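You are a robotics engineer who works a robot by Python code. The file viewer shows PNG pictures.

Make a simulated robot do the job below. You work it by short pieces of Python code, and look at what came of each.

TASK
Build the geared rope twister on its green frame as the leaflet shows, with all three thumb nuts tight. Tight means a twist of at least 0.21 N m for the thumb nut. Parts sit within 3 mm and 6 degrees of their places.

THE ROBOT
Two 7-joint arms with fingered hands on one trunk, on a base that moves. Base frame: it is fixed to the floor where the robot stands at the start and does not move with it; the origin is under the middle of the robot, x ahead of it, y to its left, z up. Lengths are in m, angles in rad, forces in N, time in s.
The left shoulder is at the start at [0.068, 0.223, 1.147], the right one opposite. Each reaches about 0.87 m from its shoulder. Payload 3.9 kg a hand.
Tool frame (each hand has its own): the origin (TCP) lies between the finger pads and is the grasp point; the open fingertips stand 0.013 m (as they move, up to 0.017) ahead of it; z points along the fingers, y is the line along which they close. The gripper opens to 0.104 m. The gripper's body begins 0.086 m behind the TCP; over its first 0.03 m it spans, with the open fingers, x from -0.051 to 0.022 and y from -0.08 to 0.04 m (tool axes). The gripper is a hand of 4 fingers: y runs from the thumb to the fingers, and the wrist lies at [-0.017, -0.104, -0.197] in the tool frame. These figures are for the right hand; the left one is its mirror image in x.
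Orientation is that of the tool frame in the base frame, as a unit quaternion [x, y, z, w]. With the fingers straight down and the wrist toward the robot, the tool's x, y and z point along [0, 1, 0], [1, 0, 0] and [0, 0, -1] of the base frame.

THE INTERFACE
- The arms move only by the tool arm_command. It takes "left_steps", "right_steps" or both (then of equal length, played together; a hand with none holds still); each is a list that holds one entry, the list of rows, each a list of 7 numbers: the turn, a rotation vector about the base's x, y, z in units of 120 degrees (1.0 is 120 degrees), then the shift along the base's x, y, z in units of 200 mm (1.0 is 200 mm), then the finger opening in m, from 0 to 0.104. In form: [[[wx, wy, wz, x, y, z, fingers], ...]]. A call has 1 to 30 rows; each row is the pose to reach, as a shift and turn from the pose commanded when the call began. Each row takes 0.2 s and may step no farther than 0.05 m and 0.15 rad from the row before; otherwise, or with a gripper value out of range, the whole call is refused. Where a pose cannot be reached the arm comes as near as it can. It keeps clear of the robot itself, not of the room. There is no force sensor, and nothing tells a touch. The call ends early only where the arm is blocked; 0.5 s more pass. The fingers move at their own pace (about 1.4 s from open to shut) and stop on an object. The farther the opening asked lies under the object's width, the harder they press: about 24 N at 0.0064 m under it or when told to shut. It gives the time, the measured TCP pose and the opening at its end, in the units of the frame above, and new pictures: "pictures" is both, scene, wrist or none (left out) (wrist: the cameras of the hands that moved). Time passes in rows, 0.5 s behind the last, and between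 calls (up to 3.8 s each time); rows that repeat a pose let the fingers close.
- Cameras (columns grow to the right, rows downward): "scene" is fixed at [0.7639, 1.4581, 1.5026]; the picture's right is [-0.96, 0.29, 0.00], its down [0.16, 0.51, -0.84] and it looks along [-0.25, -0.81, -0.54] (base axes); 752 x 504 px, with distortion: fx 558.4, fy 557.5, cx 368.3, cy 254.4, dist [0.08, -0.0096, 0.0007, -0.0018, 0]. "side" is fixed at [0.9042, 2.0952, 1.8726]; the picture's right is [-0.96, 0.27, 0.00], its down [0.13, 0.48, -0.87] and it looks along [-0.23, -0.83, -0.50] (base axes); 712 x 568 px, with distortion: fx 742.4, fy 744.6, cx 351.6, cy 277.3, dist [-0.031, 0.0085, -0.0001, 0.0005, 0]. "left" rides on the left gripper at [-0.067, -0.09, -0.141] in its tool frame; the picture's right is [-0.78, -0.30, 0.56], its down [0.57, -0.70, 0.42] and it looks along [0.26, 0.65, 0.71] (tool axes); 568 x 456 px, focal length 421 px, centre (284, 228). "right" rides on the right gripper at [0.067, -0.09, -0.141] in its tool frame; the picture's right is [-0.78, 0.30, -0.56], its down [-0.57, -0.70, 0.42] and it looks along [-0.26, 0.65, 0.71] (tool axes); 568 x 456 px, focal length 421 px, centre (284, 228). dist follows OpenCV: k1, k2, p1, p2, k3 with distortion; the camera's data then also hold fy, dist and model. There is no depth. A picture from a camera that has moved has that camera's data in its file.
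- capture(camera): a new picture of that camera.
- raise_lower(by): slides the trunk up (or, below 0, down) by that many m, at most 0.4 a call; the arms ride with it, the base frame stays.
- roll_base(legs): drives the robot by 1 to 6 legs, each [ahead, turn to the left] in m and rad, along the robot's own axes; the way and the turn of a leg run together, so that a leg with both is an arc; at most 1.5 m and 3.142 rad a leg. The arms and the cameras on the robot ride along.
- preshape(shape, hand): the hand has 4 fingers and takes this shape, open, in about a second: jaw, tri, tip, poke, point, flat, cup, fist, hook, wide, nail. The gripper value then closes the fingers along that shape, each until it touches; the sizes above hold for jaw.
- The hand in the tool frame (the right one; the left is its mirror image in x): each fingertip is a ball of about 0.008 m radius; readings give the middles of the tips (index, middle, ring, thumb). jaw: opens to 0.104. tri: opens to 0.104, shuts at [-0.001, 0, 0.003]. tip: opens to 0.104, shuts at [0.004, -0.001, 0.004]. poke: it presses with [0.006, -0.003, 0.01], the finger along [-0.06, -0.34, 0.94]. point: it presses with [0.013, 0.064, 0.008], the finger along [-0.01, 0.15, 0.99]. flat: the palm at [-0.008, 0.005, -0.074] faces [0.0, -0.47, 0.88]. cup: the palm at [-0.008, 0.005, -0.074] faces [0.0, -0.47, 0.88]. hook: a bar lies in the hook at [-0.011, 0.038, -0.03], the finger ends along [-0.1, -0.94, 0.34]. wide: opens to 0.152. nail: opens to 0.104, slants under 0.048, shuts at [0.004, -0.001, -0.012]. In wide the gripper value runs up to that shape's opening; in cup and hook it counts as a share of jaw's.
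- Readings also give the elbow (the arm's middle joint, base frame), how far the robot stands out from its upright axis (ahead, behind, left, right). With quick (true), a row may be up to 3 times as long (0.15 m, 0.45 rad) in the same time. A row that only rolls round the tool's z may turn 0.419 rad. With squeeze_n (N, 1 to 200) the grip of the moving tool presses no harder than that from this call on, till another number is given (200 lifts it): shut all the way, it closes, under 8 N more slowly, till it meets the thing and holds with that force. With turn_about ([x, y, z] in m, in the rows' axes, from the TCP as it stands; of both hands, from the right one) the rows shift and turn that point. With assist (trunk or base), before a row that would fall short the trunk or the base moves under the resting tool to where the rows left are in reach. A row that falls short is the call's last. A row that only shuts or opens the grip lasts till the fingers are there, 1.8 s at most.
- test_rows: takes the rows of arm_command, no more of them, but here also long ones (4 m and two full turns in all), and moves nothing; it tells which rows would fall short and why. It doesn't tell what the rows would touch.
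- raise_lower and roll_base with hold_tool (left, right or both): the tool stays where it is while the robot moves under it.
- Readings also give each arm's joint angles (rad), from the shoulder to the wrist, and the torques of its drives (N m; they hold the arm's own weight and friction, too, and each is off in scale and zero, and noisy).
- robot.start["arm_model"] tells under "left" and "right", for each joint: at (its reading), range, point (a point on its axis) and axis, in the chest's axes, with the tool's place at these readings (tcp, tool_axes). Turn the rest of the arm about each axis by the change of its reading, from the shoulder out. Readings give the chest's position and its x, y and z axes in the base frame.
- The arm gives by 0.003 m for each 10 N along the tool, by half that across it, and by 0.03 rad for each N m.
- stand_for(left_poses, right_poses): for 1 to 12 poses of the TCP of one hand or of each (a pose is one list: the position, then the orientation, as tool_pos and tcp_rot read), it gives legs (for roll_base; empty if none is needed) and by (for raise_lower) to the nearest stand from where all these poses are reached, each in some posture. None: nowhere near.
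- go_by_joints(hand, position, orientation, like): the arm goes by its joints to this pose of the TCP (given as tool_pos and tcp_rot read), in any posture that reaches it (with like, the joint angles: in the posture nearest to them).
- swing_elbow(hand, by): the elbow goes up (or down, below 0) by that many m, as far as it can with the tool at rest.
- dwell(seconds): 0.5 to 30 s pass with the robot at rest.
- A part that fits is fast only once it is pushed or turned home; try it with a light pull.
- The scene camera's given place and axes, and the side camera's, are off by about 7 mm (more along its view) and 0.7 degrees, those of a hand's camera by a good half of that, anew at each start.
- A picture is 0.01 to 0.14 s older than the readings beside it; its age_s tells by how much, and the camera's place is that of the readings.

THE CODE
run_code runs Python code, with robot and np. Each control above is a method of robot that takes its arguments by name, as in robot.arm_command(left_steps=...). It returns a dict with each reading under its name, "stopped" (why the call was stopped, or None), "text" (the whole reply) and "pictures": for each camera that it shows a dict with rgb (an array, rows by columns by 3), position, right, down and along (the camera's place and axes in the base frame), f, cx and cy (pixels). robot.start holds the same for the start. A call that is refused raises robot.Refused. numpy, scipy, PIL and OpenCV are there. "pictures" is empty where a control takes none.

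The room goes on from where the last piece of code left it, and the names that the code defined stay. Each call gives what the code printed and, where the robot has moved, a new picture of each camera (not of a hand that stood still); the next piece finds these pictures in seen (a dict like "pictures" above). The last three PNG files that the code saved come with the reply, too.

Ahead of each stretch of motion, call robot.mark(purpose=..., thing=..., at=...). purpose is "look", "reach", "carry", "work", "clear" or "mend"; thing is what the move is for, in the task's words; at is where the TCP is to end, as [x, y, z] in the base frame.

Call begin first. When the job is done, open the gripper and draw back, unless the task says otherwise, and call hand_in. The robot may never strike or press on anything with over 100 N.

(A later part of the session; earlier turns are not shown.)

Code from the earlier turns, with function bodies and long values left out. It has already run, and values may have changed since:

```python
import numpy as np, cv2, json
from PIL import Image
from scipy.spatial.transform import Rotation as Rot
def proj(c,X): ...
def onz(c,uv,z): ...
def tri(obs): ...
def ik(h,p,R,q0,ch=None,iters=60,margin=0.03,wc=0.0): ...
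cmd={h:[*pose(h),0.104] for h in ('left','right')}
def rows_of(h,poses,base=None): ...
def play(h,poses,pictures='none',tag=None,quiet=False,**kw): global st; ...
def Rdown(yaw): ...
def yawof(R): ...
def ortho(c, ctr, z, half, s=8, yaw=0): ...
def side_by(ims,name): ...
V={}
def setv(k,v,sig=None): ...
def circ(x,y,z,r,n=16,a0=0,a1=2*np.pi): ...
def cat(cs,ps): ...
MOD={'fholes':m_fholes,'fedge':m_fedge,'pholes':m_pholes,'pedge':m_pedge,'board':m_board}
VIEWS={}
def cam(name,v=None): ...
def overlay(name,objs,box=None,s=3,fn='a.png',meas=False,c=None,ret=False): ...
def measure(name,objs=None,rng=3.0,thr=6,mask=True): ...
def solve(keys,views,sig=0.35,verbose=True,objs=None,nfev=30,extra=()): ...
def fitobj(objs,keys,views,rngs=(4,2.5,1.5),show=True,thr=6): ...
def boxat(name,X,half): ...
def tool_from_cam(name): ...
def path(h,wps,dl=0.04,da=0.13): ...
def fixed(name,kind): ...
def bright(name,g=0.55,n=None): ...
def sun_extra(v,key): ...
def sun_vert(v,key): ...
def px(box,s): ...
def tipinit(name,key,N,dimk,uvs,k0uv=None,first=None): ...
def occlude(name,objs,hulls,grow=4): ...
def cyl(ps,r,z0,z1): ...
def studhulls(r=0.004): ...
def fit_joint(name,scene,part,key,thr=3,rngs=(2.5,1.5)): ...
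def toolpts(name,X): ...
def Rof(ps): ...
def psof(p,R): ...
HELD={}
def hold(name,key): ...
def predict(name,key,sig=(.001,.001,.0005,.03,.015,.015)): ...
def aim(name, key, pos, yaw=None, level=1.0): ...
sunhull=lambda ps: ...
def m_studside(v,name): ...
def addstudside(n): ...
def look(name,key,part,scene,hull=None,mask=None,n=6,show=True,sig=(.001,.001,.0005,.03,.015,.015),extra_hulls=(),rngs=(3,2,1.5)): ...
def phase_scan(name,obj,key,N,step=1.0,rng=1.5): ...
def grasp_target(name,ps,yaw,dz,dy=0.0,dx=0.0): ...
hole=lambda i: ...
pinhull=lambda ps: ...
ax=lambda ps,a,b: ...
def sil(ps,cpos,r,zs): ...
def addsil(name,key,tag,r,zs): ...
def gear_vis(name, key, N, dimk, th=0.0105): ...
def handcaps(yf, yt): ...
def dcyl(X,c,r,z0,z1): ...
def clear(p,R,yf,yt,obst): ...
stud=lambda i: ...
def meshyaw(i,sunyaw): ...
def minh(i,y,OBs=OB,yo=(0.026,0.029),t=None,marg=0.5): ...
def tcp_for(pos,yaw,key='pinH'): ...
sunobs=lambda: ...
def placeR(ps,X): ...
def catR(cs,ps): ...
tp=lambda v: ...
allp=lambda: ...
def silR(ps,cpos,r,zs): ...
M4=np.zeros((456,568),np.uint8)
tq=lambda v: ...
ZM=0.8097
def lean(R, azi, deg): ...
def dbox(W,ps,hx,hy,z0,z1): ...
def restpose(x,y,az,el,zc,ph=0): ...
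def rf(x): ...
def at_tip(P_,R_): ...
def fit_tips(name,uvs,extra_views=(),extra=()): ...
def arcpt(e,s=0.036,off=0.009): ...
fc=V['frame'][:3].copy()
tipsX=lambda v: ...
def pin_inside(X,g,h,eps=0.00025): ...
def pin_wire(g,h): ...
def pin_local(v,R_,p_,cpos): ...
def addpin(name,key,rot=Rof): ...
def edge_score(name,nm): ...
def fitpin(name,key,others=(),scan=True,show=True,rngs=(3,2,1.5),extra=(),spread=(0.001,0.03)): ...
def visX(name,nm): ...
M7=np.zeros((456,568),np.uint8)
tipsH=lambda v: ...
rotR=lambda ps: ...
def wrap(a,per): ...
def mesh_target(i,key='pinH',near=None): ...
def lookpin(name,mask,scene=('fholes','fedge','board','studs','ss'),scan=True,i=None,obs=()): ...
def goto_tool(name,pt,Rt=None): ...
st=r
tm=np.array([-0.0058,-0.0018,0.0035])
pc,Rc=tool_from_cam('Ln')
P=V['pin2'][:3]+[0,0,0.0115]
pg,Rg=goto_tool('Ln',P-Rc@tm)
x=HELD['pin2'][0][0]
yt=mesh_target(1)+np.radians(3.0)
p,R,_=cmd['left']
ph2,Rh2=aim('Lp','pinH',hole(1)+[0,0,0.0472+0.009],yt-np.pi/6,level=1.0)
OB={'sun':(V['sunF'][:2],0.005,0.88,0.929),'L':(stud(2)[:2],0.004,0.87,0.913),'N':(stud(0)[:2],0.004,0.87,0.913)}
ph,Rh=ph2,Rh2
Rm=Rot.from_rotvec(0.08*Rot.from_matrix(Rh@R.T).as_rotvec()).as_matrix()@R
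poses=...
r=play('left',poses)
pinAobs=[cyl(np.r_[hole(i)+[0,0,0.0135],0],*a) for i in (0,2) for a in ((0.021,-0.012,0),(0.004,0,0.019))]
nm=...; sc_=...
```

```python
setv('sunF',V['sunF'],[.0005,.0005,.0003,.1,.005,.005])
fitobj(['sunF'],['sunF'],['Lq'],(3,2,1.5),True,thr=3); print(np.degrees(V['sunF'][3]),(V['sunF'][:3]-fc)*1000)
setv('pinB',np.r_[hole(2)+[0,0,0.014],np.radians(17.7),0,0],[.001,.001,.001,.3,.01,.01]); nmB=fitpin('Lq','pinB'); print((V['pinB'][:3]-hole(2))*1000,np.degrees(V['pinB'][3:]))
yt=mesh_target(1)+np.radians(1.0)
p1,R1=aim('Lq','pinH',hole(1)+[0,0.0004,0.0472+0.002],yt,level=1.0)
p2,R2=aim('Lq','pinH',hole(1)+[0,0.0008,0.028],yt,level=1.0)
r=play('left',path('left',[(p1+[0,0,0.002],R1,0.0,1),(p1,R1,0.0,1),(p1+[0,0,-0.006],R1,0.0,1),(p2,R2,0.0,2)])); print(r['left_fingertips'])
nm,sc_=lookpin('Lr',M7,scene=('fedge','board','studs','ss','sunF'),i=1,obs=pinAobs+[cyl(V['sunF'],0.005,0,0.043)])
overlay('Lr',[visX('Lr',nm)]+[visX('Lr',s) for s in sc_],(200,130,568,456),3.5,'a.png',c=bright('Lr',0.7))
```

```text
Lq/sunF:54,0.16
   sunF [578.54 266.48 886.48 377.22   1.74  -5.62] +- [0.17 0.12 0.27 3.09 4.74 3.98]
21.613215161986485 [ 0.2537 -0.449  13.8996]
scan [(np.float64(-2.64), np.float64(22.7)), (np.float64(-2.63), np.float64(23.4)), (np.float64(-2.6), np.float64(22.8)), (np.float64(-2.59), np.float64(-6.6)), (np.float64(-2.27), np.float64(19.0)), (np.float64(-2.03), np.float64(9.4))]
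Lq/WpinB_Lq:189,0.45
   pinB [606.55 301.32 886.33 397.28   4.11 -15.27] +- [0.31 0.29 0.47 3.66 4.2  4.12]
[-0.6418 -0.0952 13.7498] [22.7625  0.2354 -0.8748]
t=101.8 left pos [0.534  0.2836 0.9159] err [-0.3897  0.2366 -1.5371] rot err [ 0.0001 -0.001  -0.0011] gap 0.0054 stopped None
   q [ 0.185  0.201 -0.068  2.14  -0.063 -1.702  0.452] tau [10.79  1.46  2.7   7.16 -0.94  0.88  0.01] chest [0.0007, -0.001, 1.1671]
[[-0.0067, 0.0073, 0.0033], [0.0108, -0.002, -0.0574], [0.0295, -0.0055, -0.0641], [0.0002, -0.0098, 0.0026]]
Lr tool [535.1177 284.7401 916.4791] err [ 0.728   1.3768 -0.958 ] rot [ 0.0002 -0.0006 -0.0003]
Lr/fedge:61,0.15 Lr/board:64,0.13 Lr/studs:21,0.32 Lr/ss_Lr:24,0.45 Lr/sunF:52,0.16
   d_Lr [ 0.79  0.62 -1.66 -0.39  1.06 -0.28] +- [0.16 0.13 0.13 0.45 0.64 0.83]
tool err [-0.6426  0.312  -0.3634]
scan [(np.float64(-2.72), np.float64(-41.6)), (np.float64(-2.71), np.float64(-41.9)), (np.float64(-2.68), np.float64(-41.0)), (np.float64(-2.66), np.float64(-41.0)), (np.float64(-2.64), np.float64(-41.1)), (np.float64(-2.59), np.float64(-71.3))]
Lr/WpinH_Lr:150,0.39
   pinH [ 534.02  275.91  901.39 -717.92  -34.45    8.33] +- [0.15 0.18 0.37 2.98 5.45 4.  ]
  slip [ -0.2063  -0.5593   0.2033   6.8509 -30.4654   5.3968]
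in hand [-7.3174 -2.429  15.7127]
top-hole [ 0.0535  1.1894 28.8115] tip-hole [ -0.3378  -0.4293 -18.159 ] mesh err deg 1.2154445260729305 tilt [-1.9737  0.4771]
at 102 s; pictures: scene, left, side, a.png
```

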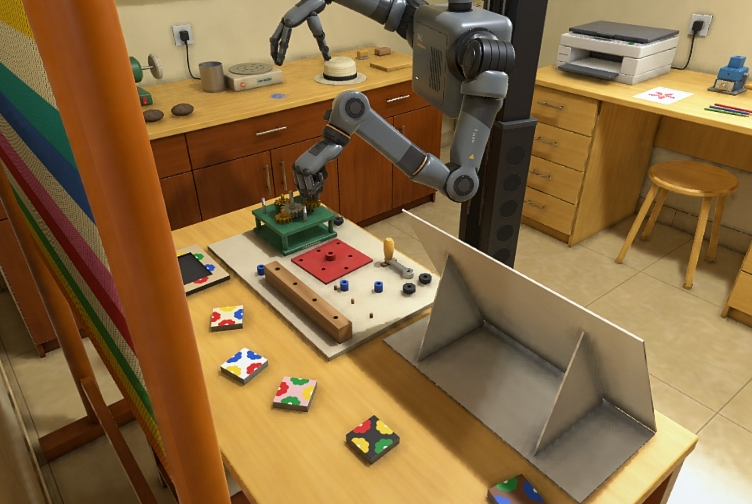

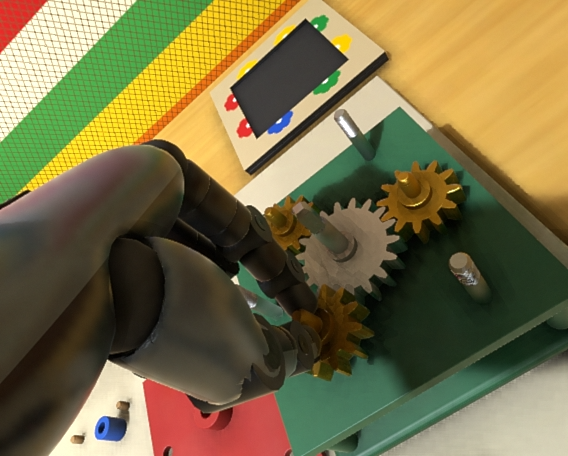

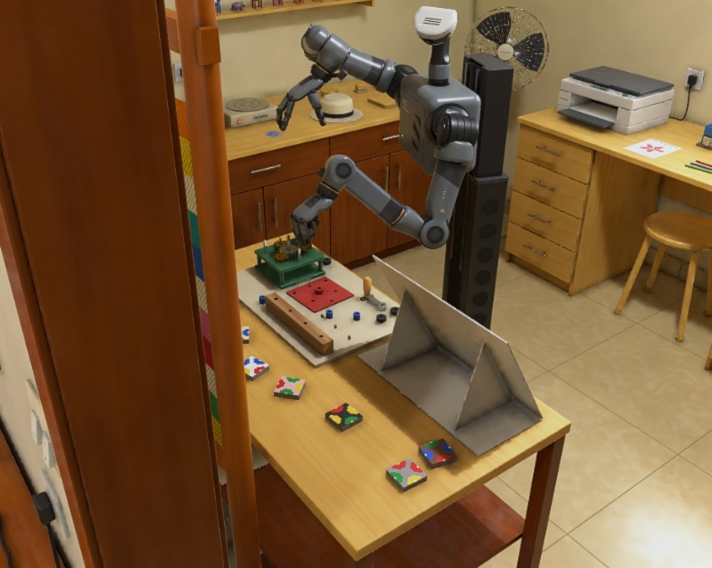

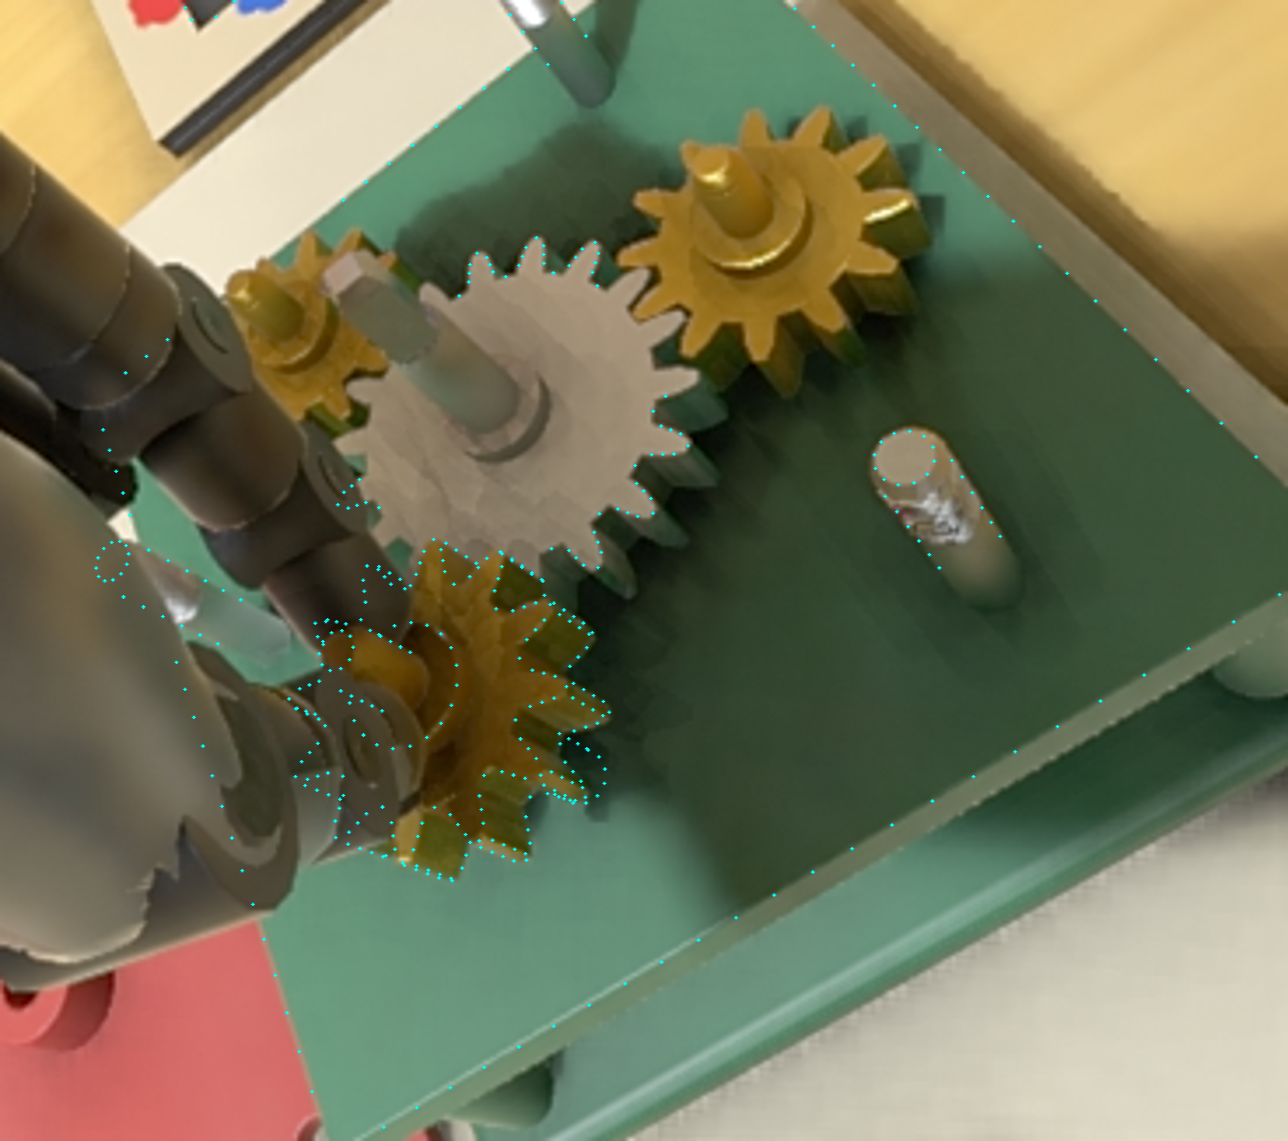

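```python
p2,R2=aim('Lr','pinH',hole(1)+[0.0,0.0003,0.0155],mesh_target(1),level=0.0)
p=cmd['left'][0]
r=play('left',path('left',[(np.r_[p2[:2],p[2]-0.002],R2,0.0,1),(p2,R2,0.0,2)]))
nm,sc_=lookpin('Ls',M7,scene=('fedge','board','studs','ss','sunF'),i=1,obs=pinAobs+[cyl(V['sunF'],0.005,0,0.043)])
overlay('Ls',[visX('Ls',nm)]+[visX('Ls',s) for s in sc_],(200,130,568,456),3.5,'a.png',c=bright('Ls',0.7))
fixed('S17','S'); fixed('D13','D')
```

```text
t=102.7 left pos [0.5354 0.2802 0.9022] err [ 0.899  -2.2779 -1.9256] rot err [-0.0025 -0.0015  0.0028] gap 0.0054 stopped None
   q [ 0.155  0.197 -0.079  2.129 -0.063 -1.66   0.445] tau [10.49  1.4   2.4   7.09 -0.95  0.85  0.06] chest [0.0007, -0.0009, 1.1671]
Ls tool [533.2764 282.1435 903.9212] err [-1.2245 -0.3345 -0.2044] rot [ 0.0013 -0.0012  0.0038]
Ls/fedge:63,0.19 Ls/board:64,0.10 Ls/studs:23,0.37 Ls/ss_Ls:24,0.46 Ls/sunF:50,0.21
   d_Ls [ 0.72 -0.55  0.04 -0.37  0.06 -0.6 ] +- [0.14 0.12 0.13 0.44 0.61 0.77]
tool err [-0.7072 -1.0802 -0.3542]
scan [(np.float64(-2.66), np.float64(-42.7)), (np.float64(-2.62), np.float64(-42.4)), (np.float64(-2.57), np.float64(-43.2)), (np.float64(-2.26), np.float64(-45.2)), (np.float64(-1.91), np.float64(-33.5)), (np.float64(-1.69), np.float64(-57.0))]
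Ls/WpinH_Ls:144,0.49
   pinH [ 533.82  273.8   888.54 -738.21    0.24    0.69] +- [0.16 0.19 0.4  3.26 5.08 3.67]
  slip [-0.1136  0.1575  0.4604 -2.5855 34.1092 -8.1054]
in hand [-7.1368 -2.4833 15.25  ]
top-hole [-0.1486 -0.9276 15.9664] tip-hole [ -0.181   -0.9164 -31.0336] mesh err deg 0.05268490860278859 tilt [0.0136 0.0394]
at 103 s; pictures: scene, left, side, a.png
```

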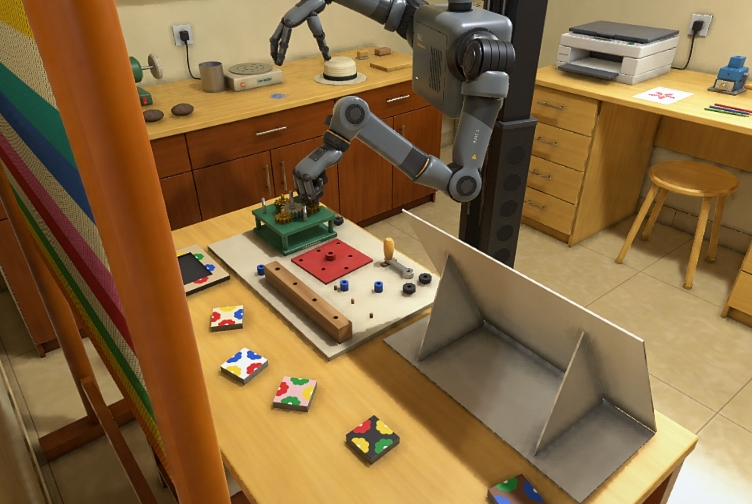

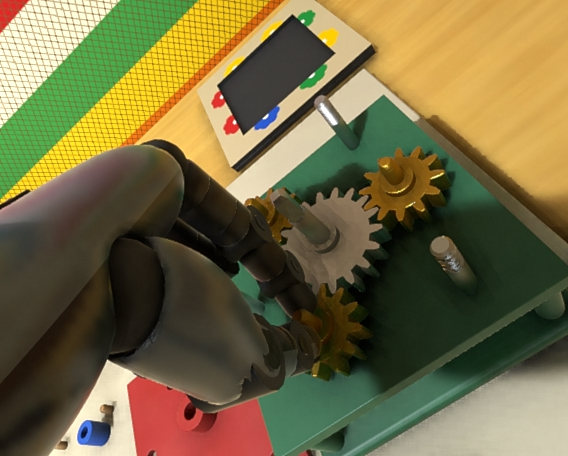

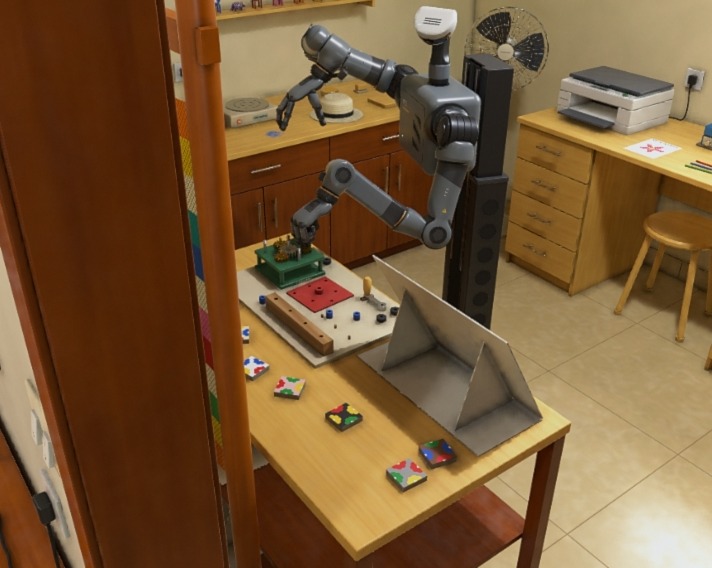

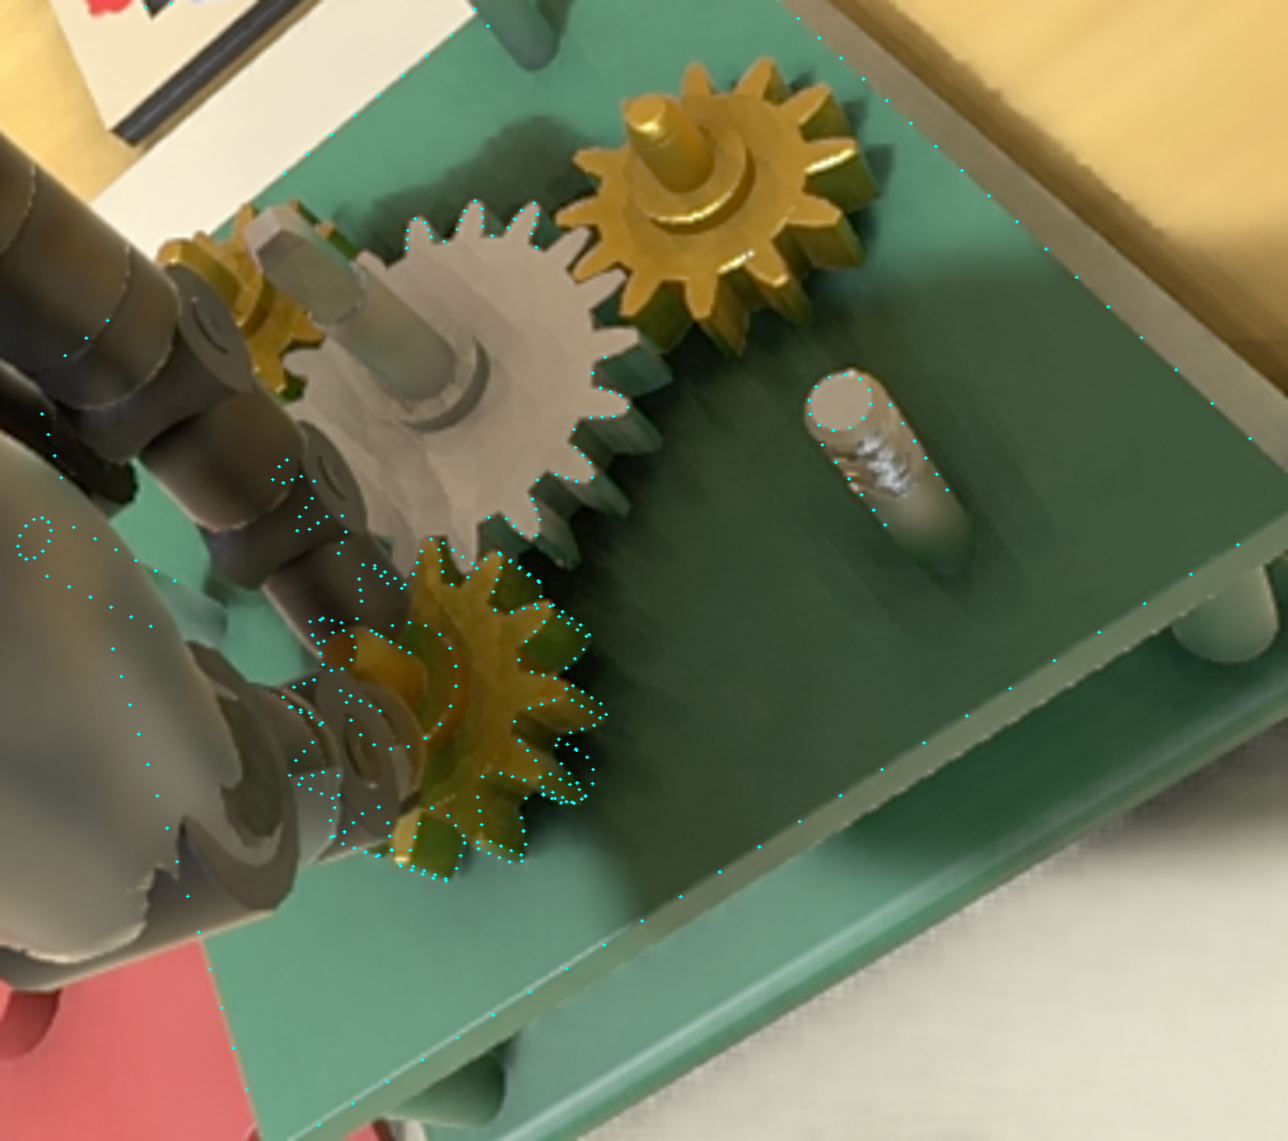

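```python
setv('kdim',[0.008,0.0044,0.0185],[.002,.001,.003])  # spacer: outer r, bore r, height
for i,xy in enumerate([(0.526,0.521),(0.460,0.548),(0.686,0.408)]): setv(f'sp{i}',[*xy,ZM,0],[.005,.005,1e-5,1e-5])
def addsp(name,key):
    nm=f'K{key}_{name}'; cpos=np.array(cam(name)['position'])
    def m(v):
        ro,ri,h=v['kdim']; ps=v[key]; c=Rof(ps).T@(cpos-ps[:3]); a=np.arctan2(c[1],c[0])
        return cat([circ(0,0,h,ro,28),circ(0,0,h,ri,16),circ(0,0,0,ro,10,a-1.35,a+1.35),sil(ps,cpos,ro,np.linspace(0.15,0.85,5)*h)],ps)
    MOD[nm]=m; return nm
vs={}
for k in ['sp0','sp1','sp2']:
    vs[k]=[]
    for n,w in VIEWS.items():
        c=cam(n); u=proj(c,V[k][:3]+[0,0,0.009])[0]; H,W=w['img'].shape[:2]
        if 12<u[0]<W-12 and 12<u[1]<H-12 and (V[k][:3]-c['position'])@c['along']>0:
            px_=w['img'][int(u[1])-4:int(u[1])+5,int(u[0])-4:int(u[0])+5].reshape(-1,3); fr=((px_[:,2]>1.4*px_[:,0])&(px_[:,2]>30)).mean()
            if fr>0.3 and (w['kind']=='L' or n in('S17','D13','S14','D10')): vs[k].append((n,round(float(np.linalg.norm(c['position']-V[k][:3])),2)))
    print(k,vs[k])
```

```text
sp0 [('L0', 0.53), ('LO', 0.43), ('S14', 1.18), ('D10', 1.94), ('Lq', 0.44), ('Lr', 0.42), ('Ls', 0.41), ('S17', 1.18), ('D13', 1.94)]
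sp1 [('L0', 0.51), ('LO', 0.47), ('S14', 1.18), ('D10', 1.93), ('S17', 1.18), ('D13', 1.93)]
sp2 [('L0', 0.62), ('LA', 0.49), ('LB', 0.31), ('LC', 0.26), ('LD', 0.47), ('LE', 0.22), ('LF', 0.22), ('LK', 0.41), ('LL', 0.27), ('LN', 0.33), ('LO', 0.35), ('LP', 0.27), ('LQ', 0.24), ('LR', 0.25), ('LT', 0.29), ('LU', 0.28), ('LV', 0.22), ('LY', 0.33), ('S14', 1.25), ('D10', 2.01), ('S17', 1.25), ('D13', 2.01)]
at 103 s; pictures: none, as the robot has not moved
```

```python
def blob(name,X,half,test):
    b=boxat(name,X,half); im=VIEWS[name]['img'][b[1]:b[3],b[0]:b[2]]; m=test(im); ys,xs=np.nonzero(m)
    return np.array([xs.mean()+b[0],ys.mean()+b[1]])
isblue=lambda im:(im[...,2]>1.35*im[...,0])&(im[...,2]>1.15*im[...,1])&(im[...,2]>25)
use={'sp0':['L0','LO','Lq','Lr','S17','D13'],'sp1':['L0','LO','S17','D13'],'sp2':['L0','LB','LE','LQ','LP','LU','LV','S17']}
ims=[]
for k,ns in use.items():
    X,e=tri([(cam(n),blob(n,V[k][:3]+[0,0,0.009],int(0.02*cam(n)['f']/np.linalg.norm(cam(n)['position']-V[k][:3])),isblue)) for n in ns]); print(k,X,e)
    setv(k,[*X[:2],ZM,0],[.005,.005,1e-5,1e-5])
objs=[]
for rg in (3,2,1.5):
    objs=[]
    for k,ns in use.items():
        for n in ns:
            nm=addsp(n,k); objs.append(nm); measure(n,[nm],rng=rg,thr=3)
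    solve(['kdim','sp0','sp1','sp2'],sorted({n for ns in use.values() for n in ns}),objs=objs,verbose=rg==1.5,nfev=8)
for k,ns in use.items():
    for n in ns[:4]:
        h=int(0.02*cam(n)['f']/np.linalg.norm(cam(n)['position']-V[k][:3])); ims.append(overlay(n,[f'K{k}_{n}'],boxat(n,V[k][:3]+[0,0,0.009],h),190/h,ret=True,c=bright(n,0.7)))
side_by(ims[:4],'a.png');side_by(ims[4:8],'b.png');side_by(ims[8:],'c.png')
```

```text
sp0 [0.5258 0.5236 0.8214] [0.0007, 0.0003, 0.0005, 0.0004, 0.0003, 0.0001]
sp1 [0.4594 0.5511 0.8217] [0.0006, 0.0006, 0.0008, 0.0006]
sp2 [0.6811 0.409  0.8212] [0.0006, 0.0007, 0.0008, 0.0008, 0.0005, 0.0008, 0.003, 0.0016]
D13/Ksp0_D13:61,0.48 D13/Ksp1_D13:58,0.57 L0/Ksp0_L0:64,0.30 L0/Ksp1_L0:62,0.25 L0/Ksp2_L0:64,0.26 LB/Ksp2_LB:64,0.29 LE/Ksp2_LE:63,0.47 LO/Ksp0_LO:64,0.26 LO/Ksp1_LO:30,0.17 LP/Ksp2_LP:62,0.34 LQ/Ksp2_LQ:62,0.35 LV/Ksp2_LV:45,1.17 Lr/Ksp0_Lr:5,0.77 S17/Ksp0_S17:64,0.42 S17/Ksp1_S17:63,0.62 S17/Ksp2_S17:57,0.45
   kdim [ 8.82  4.33 19.17] +- [0.03 0.04 0.08]
   sp0 [526.26 523.85 809.7   -0.  ] +- [0.09 0.12 0.01 0.01]
   sp1 [460.01 551.06 809.7    0.  ] +- [0.11 0.12 0.01 0.01]
   sp2 [681.36 408.46 809.7   -0.  ] +- [0.05 0.03 0.01 0.01]
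at 103 s; pictures: a.png, b.png, c.png
```

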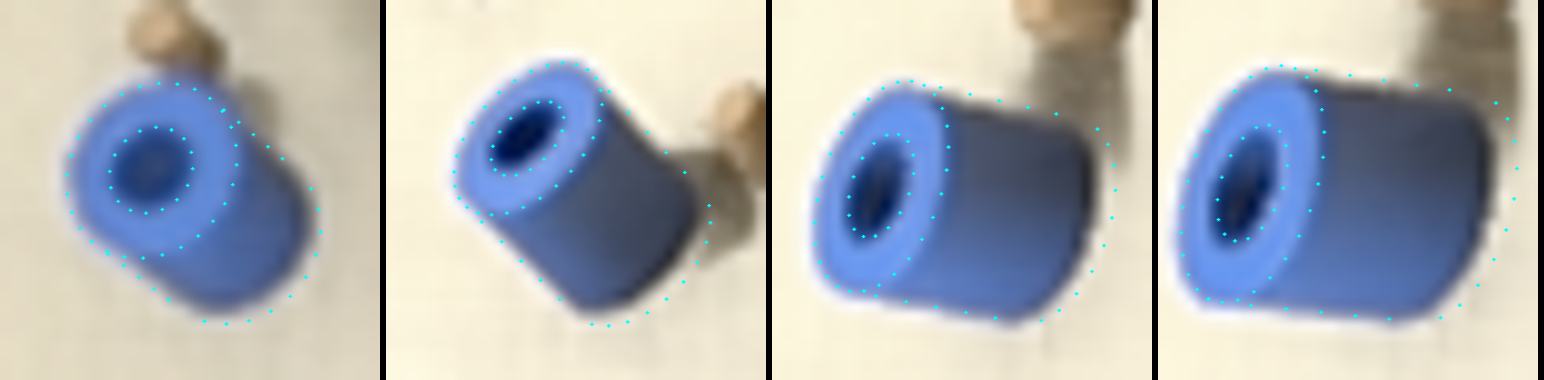

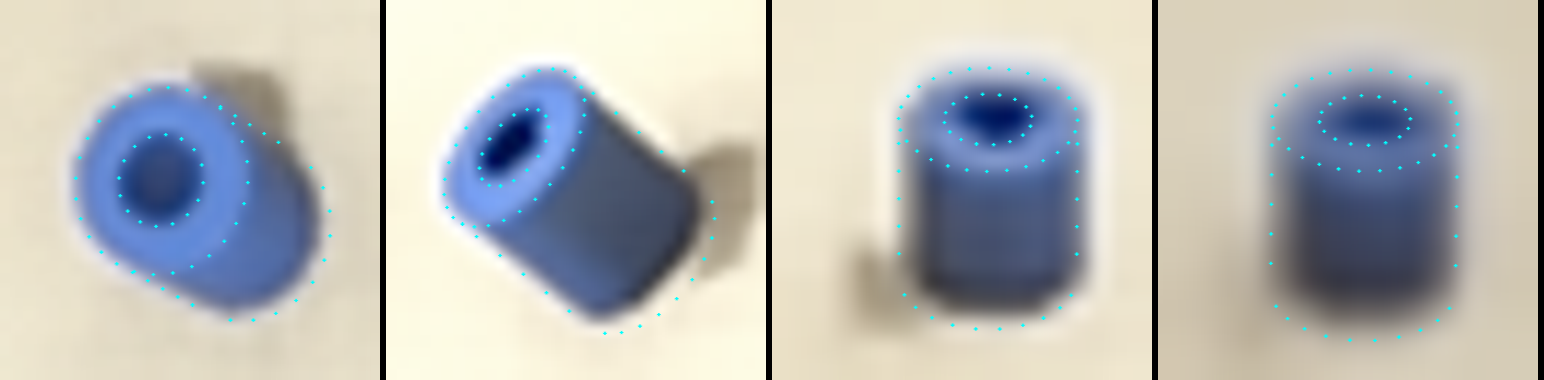

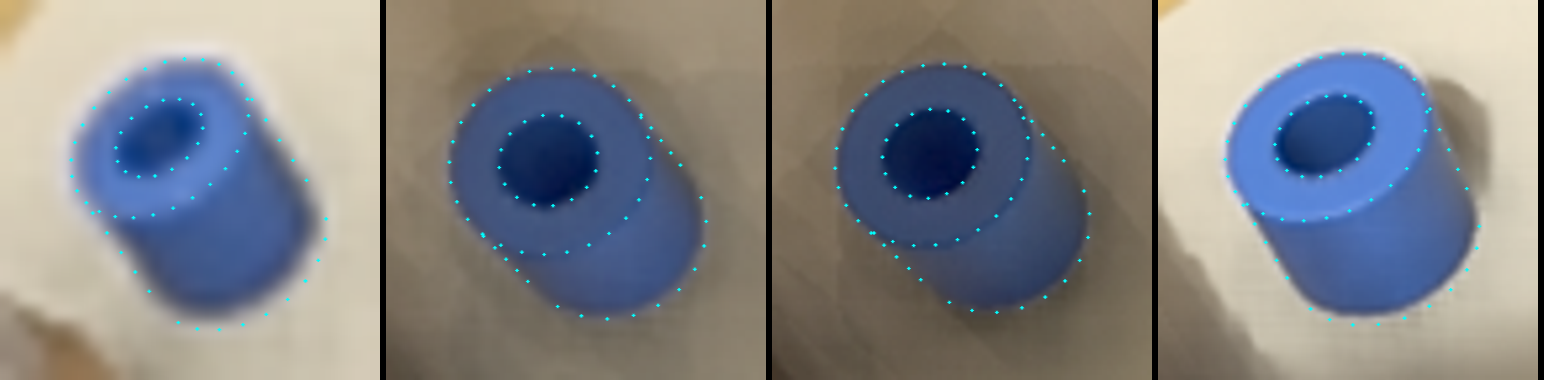

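```python
for k in use: setv(k,V[k],[.005,.005,.002,1e-5])
use['sp2']=['L0','LB','LE','LQ','LP','S17']
for rg in (2,1.5):
    objs=[]
    for k,ns in use.items():
        for n in ns:
            nm=addsp(n,k); objs.append(nm); measure(n,[nm],rng=rg,thr=3)
    solve(['kdim','sp0','sp1','sp2'],sorted({n for ns in use.values() for n in ns}),objs=objs,verbose=rg==1.5,nfev=8)
c=bright('L0',0.8)
im=ortho(c,(0.47,0.52),0.8105,0.15,4)
for v in np.arange(0.32,0.63,0.02):
    y=int((0.47+0.15-v)*4000); cv2.line(im,(0,y),(15,y),(0,0,0),1); cv2.putText(im,f'{v:.2f}',(16,y+4),0,0.4,(0,0,0))
for v in np.arange(0.38,0.67,0.02):
    x=int((0.52+0.15-v)*4000); cv2.line(im,(x,0),(x,15),(0,0,0),1); cv2.putText(im,f'{v:.2f}',(x-14,28),0,0.4,(0,0,0))
Image.fromarray(im).save('a.png')
overlay('LO',[],(250,0,568,260),4,'b.png',c=bright('LO',0.8))
```

```text
D13/Ksp0_D13:61,0.40 D13/Ksp1_D13:57,0.35 L0/Ksp0_L0:64,0.24 L0/Ksp1_L0:63,0.24 L0/Ksp2_L0:64,0.22 LB/Ksp2_LB:64,0.18 LE/Ksp2_LE:63,0.33 LO/Ksp0_LO:63,0.20 LO/Ksp1_LO:30,0.18 LP/Ksp2_LP:63,0.37 LQ/Ksp2_LQ:64,0.28 Lr/Ksp0_Lr:5,0.18 S17/Ksp0_S17:64,0.33 S17/Ksp1_S17:64,0.57 S17/Ksp2_S17:57,0.52
   kdim [ 8.9   4.33 17.48] +- [0.03 0.04 0.13]
   sp0 [526.23 523.79 811.51  -0.  ] +- [0.09 0.12 0.16 0.01]
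   sp1 [459.94 551.02 811.62   0.  ] +- [0.11 0.12 0.19 0.01]
   sp2 [681.36 408.41 811.33  -0.  ] +- [0.1  0.04 0.2  0.01]
at 103 s; pictures: a.png, b.png
```

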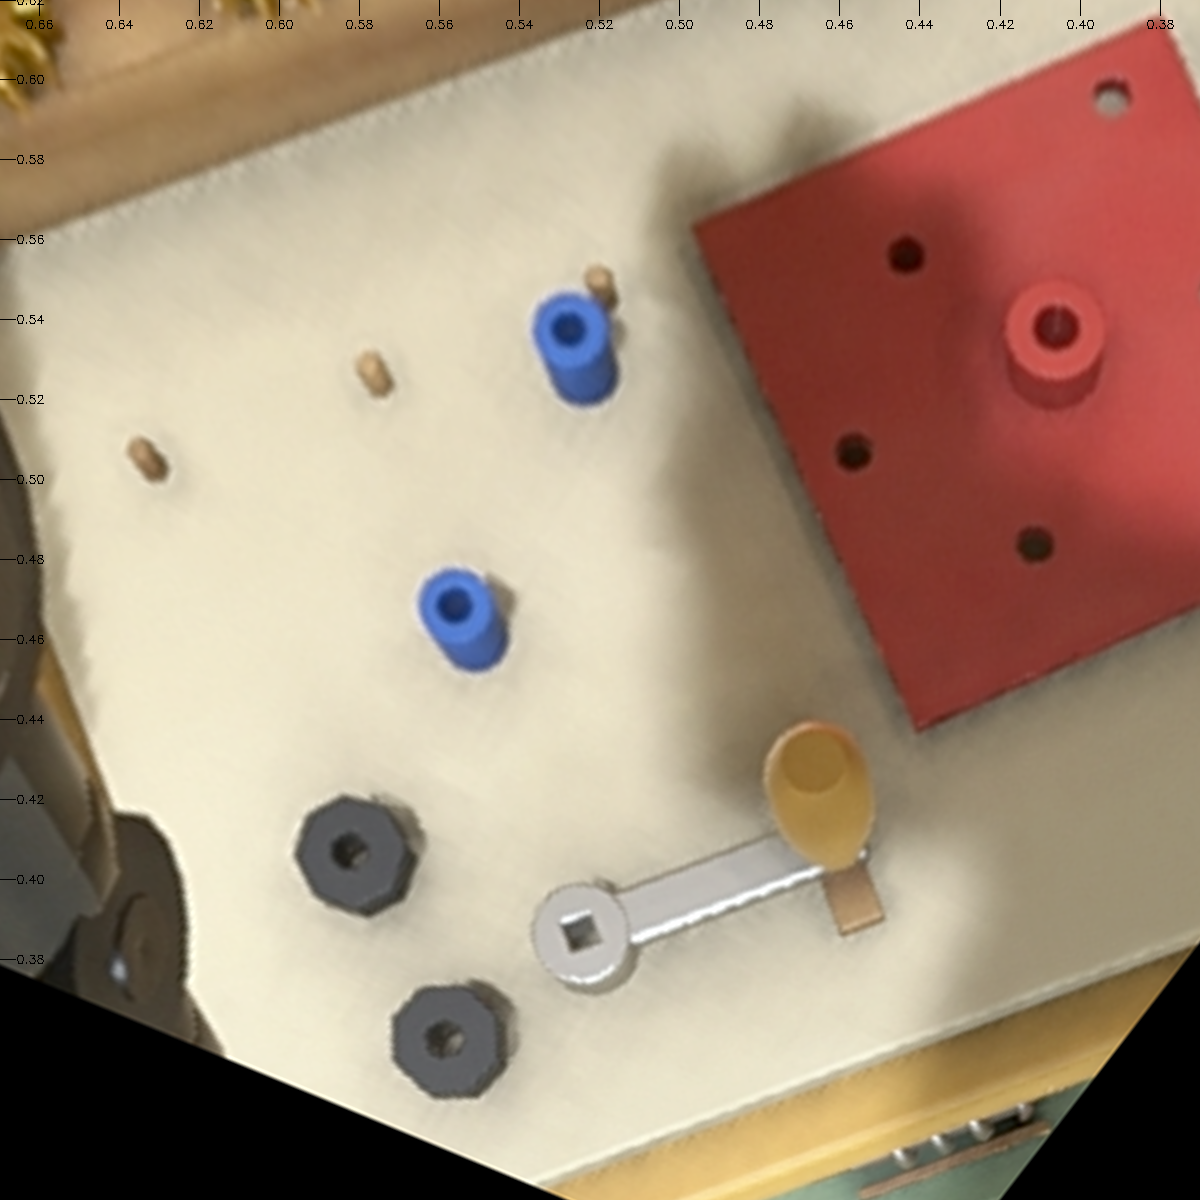

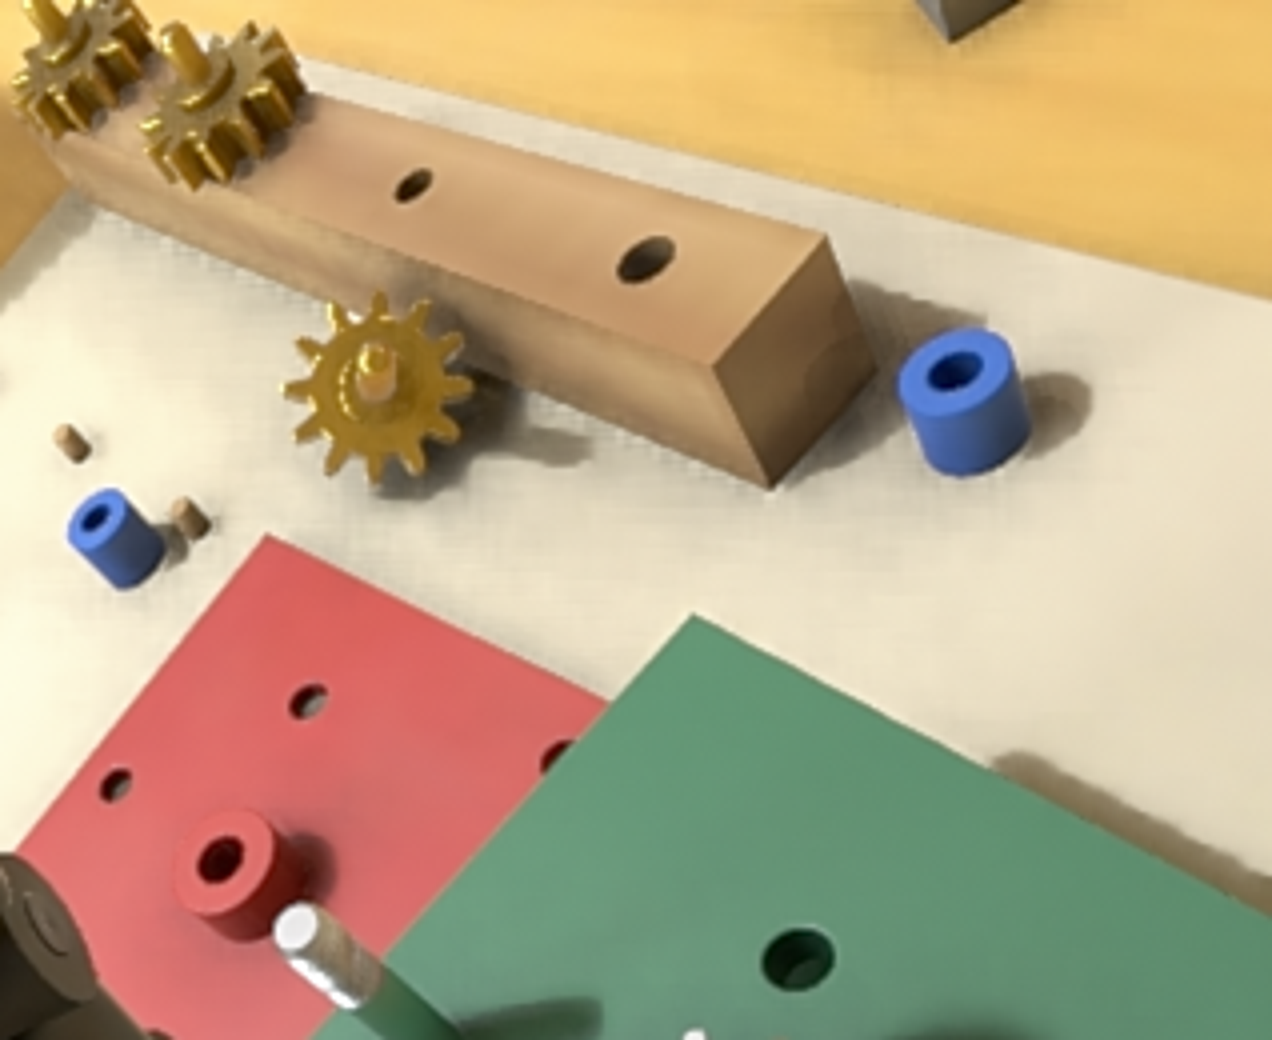

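```python
ZM=0.8112
P_=px((250,0,568,260),4); cLO=cam('LO')
rc=[onz(cLO,P_(826,234),0.847),onz(cLO,P_(715,367),0.847),onz(cLO,P_(772,488),ZM),onz(cLO,P_(876,368),ZM)]; print(np.round(rc,4))
pegs=[np.array([0.5445,0.519]),np.array([0.5245,0.575]),np.array([0.5035,0.632])]
def tipcaps(yf,yt):
    d=yf-0.021; e=yt-0.025; C=[]; x=-0.0095
    pts_=[(-0.008,yf,0.004),(x,0.0374+d*0.85,-0.004-0.1*d),(x,0.0513+d*0.4,-0.0316),(x,0.041,-0.08)]
    C+=[(pts_[0],pts_[1],0.008),(pts_[1],pts_[2],0.0095),(pts_[2],pts_[3],0.011)]
    for x in (0.011,0.032): C+=[((x,0.03,-0.078),(x,0.02,-0.029),0.011),((x,0.02,-0.029),(x,-0.003,-0.040),0.010)]
    C+=[((0,-yt,0.003),(-0.002,-0.034-e*0.8,-0.012),0.0095),((-0.002,-0.034-e*0.8,-0.012),(-0.008,-0.042-e*0.4,-0.046),0.012),((-0.008,-0.042-e*0.4,-0.046),(-0.008,-0.035,-0.1),0.018)]
    Xs=[];rs=[]
    for a,b,r_ in C:
        for t in np.linspace(0,1,8): Xs.append(np.array(a)*(1-t)+np.array(b)*t); rs.append(r_)
    return np.array(Xs),np.array(rs)
rend=(rc[0]+rc[1])/2; rdir=np.radians(110); rack=np.r_[rend[:2]+0.13*np.array([np.cos(rdir),np.sin(rdir)]),0,rdir]; rw=np.linalg.norm(rc[0]-rc[1])/2; print(rend,rw)
zf=fc[2]
OBF={'shaft':(fc[:2],0.005,zf,zf+0.056),'sun':(fc[:2],0.03,zf,zf+0.014)}
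for i in range(3): OBF[f'g{i}']=(hole(i)[:2],0.0206,zf,zf+0.014); OBF[f'p{i}']=(hole(i)[:2],0.004,zf,zf+0.0325)
tms=np.array([-0.0045,-0.0015,0.0035])
def clr(P,yaw,OB,yf=0.021,yt=0.023,box=None,caps=tipcaps,tm_=tms):
    R=Rdown(yaw); X,rs=caps(yf,yt); W=P-R@tm_+X@R.T
    o={k:round(float((dcyl(W,*v)-rs).min()*1000),1) for k,v in OB.items()}
    if box: o['box']=round(float((dbox(W,*box)-rs).min()*1000),1)
    k=min(o,key=o.get); return k,o[k]
for k in ['sp0','sp1','sp2']:
    print(k,[(y,clr(V[k][:3]+[0,0,0.012],y,{f'peg{i}':(q,0.003,0.81,0.821) for i,q in enumerate(pegs)},0.024,0.026,(rack,0.13,rw,0.81,0.847))) for y in range(-50,81,10)])
for i in range(3):
    print('stud',i,[(y,clr(stud(i)+[0,0,0.012+0.003],y,OBF)) for y in range(-40,71,10)])
```

```text
[[0.6774 0.4362 0.847 ]
 [0.6498 0.4248 0.847 ]
 [0.6498 0.4255 0.8112]
 [0.6774 0.4363 0.8112]]
[0.6636 0.4305 0.847 ] 0.014929697763489467
sp0 [(-50, ('peg0', 6.7)), (-40, ('peg0', 3.5)), (-30, ('peg0', 0.4)), (-20, ('peg0', -2.1)), (-10, ('peg0', -3.6)), (0, ('peg0', -3.2)), (10, ('peg0', -1.3)), (20, ('peg0', 1.5)), (30, ('peg0', 4.7)), (40, ('peg0', 8.0)), (50, ('peg0', 11.2)), (60, ('peg0', 14.3)), (70, ('peg1', 14.7)), (80, ('peg1', 8.6))]
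sp1 [(-50, ('peg1', 32.3)), (-40, ('peg1', 31.3)), (-30, ('peg1', 32.0)), (-20, ('peg1', 34.5)), (-10, ('peg1', 32.5)), (0, ('peg1', 26.1)), (10, ('peg1', 20.9)), (20, ('peg1', 17.5)), (30, ('peg1', 16.9)), (40, ('peg1', 19.1)), (50, ('peg1', 23.6)), (60, ('peg1', 29.5)), (70, ('peg1', 36.3)), (80, ('peg2', 39.5))]
sp2 [(-50, ('box', -17.3)), (-40, ('box', -15.3)), (-30, ('box', -12.6)), (-20, ('box', -8.5)), (-10, ('box', -3.2)), (0, ('box', 2.6)), (10, ('box', 7.5)), (20, ('box', 4.7)), (30, ('box', 1.6)), (40, ('box', -2.0)), (50, ('box', -2.2)), (60, ('box', -2.2)), (70, ('box', -2.2)), (80, ('box', -2.2))]
stud 0 [(-40, ('p0', 6.3)), (-30, ('p0', 8.9)), (-20, ('g0', 8.4)), (-10, ('g0', 2.9)), (0, ('g0', -0.6)), (10, ('g0', -2.0)), (20, ('p0', -4.0)), (30, ('g0', -2.5)), (40, ('g0', -1.0)), (50, ('sun', -1.0)), (60, ('shaft', -1.7)), (70, ('sun', -1.1))]
stud 1 [(-40, ('sun', 8.7)), (-30, ('sun', 6.8)), (-20, ('sun', 5.1)), (-10, ('sun', 4.4)), (0, ('sun', 4.7)), (10, ('g0', 4.6)), (20, ('g0', 2.5)), (30, ('g0', 1.4)), (40, ('g0', 1.5)), (50, ('g0', 2.7)), (60, ('g0', 4.8)), (70, ('g0', 7.7))]
stud 2 [(-40, ('sun', -5.4)), (-30, ('sun', -3.2)), (-20, ('p2', -5.2)), (-10, ('p2', -7.2)), (0, ('g2', -3.9)), (10, ('g2', -2.3)), (20, ('g2', 0.8)), (30, ('g1', 5.4)), (40, ('g1', 2.2)), (50, ('g1', -0.2)), (60, ('g1', -1.7)), (70, ('g1', -2.2))]
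at 103 s; pictures: none, as the robot has not moved
```

```python
p,R,_=cmd['left']
tms=np.array([-0.0055,-0.0015,0.0165])  # spacer base in the tool frame
R3=Rdown(50); g3=V['sp0'][:3]-R3@tms; hov=g3+[0,0,0.010]
A=[(p,R,0.016,1),(p+[-0.001,0.001,0.014],R,0.016,1),(p+[-0.004,0.008,0.042],R,0.018,1)]
B=[(p+[-0.008,0.045,0.050],Rdown(22),0.024,1),(p+[-0.010,0.09,0.045],Rdown(28),0.03,1),(hov+[0,-0.03,0.04],R3,0.033),(hov+[0,-0.006,0.016],R3,0.033,1),(hov,R3,0.033,1)]
print(robot.test_rows(left_steps=rows_of('left',path('left',A+B,0.045)))['text'][:60])
robot.mark(purpose='clear',thing='brass pinion 3',at=[float(x) for x in A[-1][0]])
r=play('left',path('left',A,0.045))
robot.mark(purpose='reach',thing='blue spacer 1',at=[float(x) for x in g3])
r=play('left',path('left',B,0.045))
def fitsp(name,key,sig,rngs=(4,2.5,1.5)):
    setv(key,V[key],sig); 
    for rg in rngs:
        nm=addsp(name,key); measure(name,[nm],rng=rg,thr=2); solve([key],[name],objs=[nm],verbose=rg==rngs[-1],nfev=8)
    hold(name,key); return nm
def bluemask(name,grow=3):
    m=isblue(VIEWS[name]['img']).astype(np.uint8); return 1-cv2.dilate(m,np.ones((2*grow+1,)*2,np.uint8))
look('Lt',None,None,[],None,M4)
nm=fitsp('Lt','sp0',[.003,.003,.0003,1e-5],(6,3,1.5))
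overlay('Lt',[nm],boxat('Lt',V['sp0'][:3]+[0,0,0.01],80),6,'a.png',c=bright('Lt',0.6),meas=True); print(st['left_fingertips'])
```

```text
every row is in reach
left fingertips at the last pose, as n
t=104.6 left pos [0.531  0.2886 0.9457] err [ 0.499  -1.8779 -0.4256] rot err [ 0.0002 -0.0011  0.0057] gap 0.0165 stopped None
   q [ 0.239  0.215 -0.03   2.176 -0.026 -1.785  0.417] tau [11.32  2.52  2.38  5.9  -0.73  0.65 -0.01] chest [0.0006, -0.001, 1.1671]
t=106.7 left pos [0.5231 0.53   0.8364] err [ 0.1235  1.5206 -1.615 ] rot err [0.0026 0.0012 0.0002] gap 0.0313 stopped None
   q [ 0.166  0.335  0.325  1.717 -0.091 -1.436  0.595] tau [10.21  6.69  2.77  7.54 -1.1   0.71  0.05] chest [0.0006, -0.0013, 1.1668]
Lt tool [522.3571 528.8967 836.4354] err [-0.6193  0.4173 -1.5796] rot [ 0.0061  0.0002 -0.0018]
Lt/Ksp0_Lt:64,0.38
   sp0 [525.76 523.26 811.44   0.  ] +- [0.06 0.2  0.27 0.01]
in hand [-6.3363 -2.2272 24.96  ]
[[-0.009, 0.023, 0.0046], [0.0112, -0.003, -0.0464], [0.0297, -0.0067, -0.0537], [0.0009, -0.025, 0.0032]]
at 107 s; pictures: scene, left, side, a.png
```

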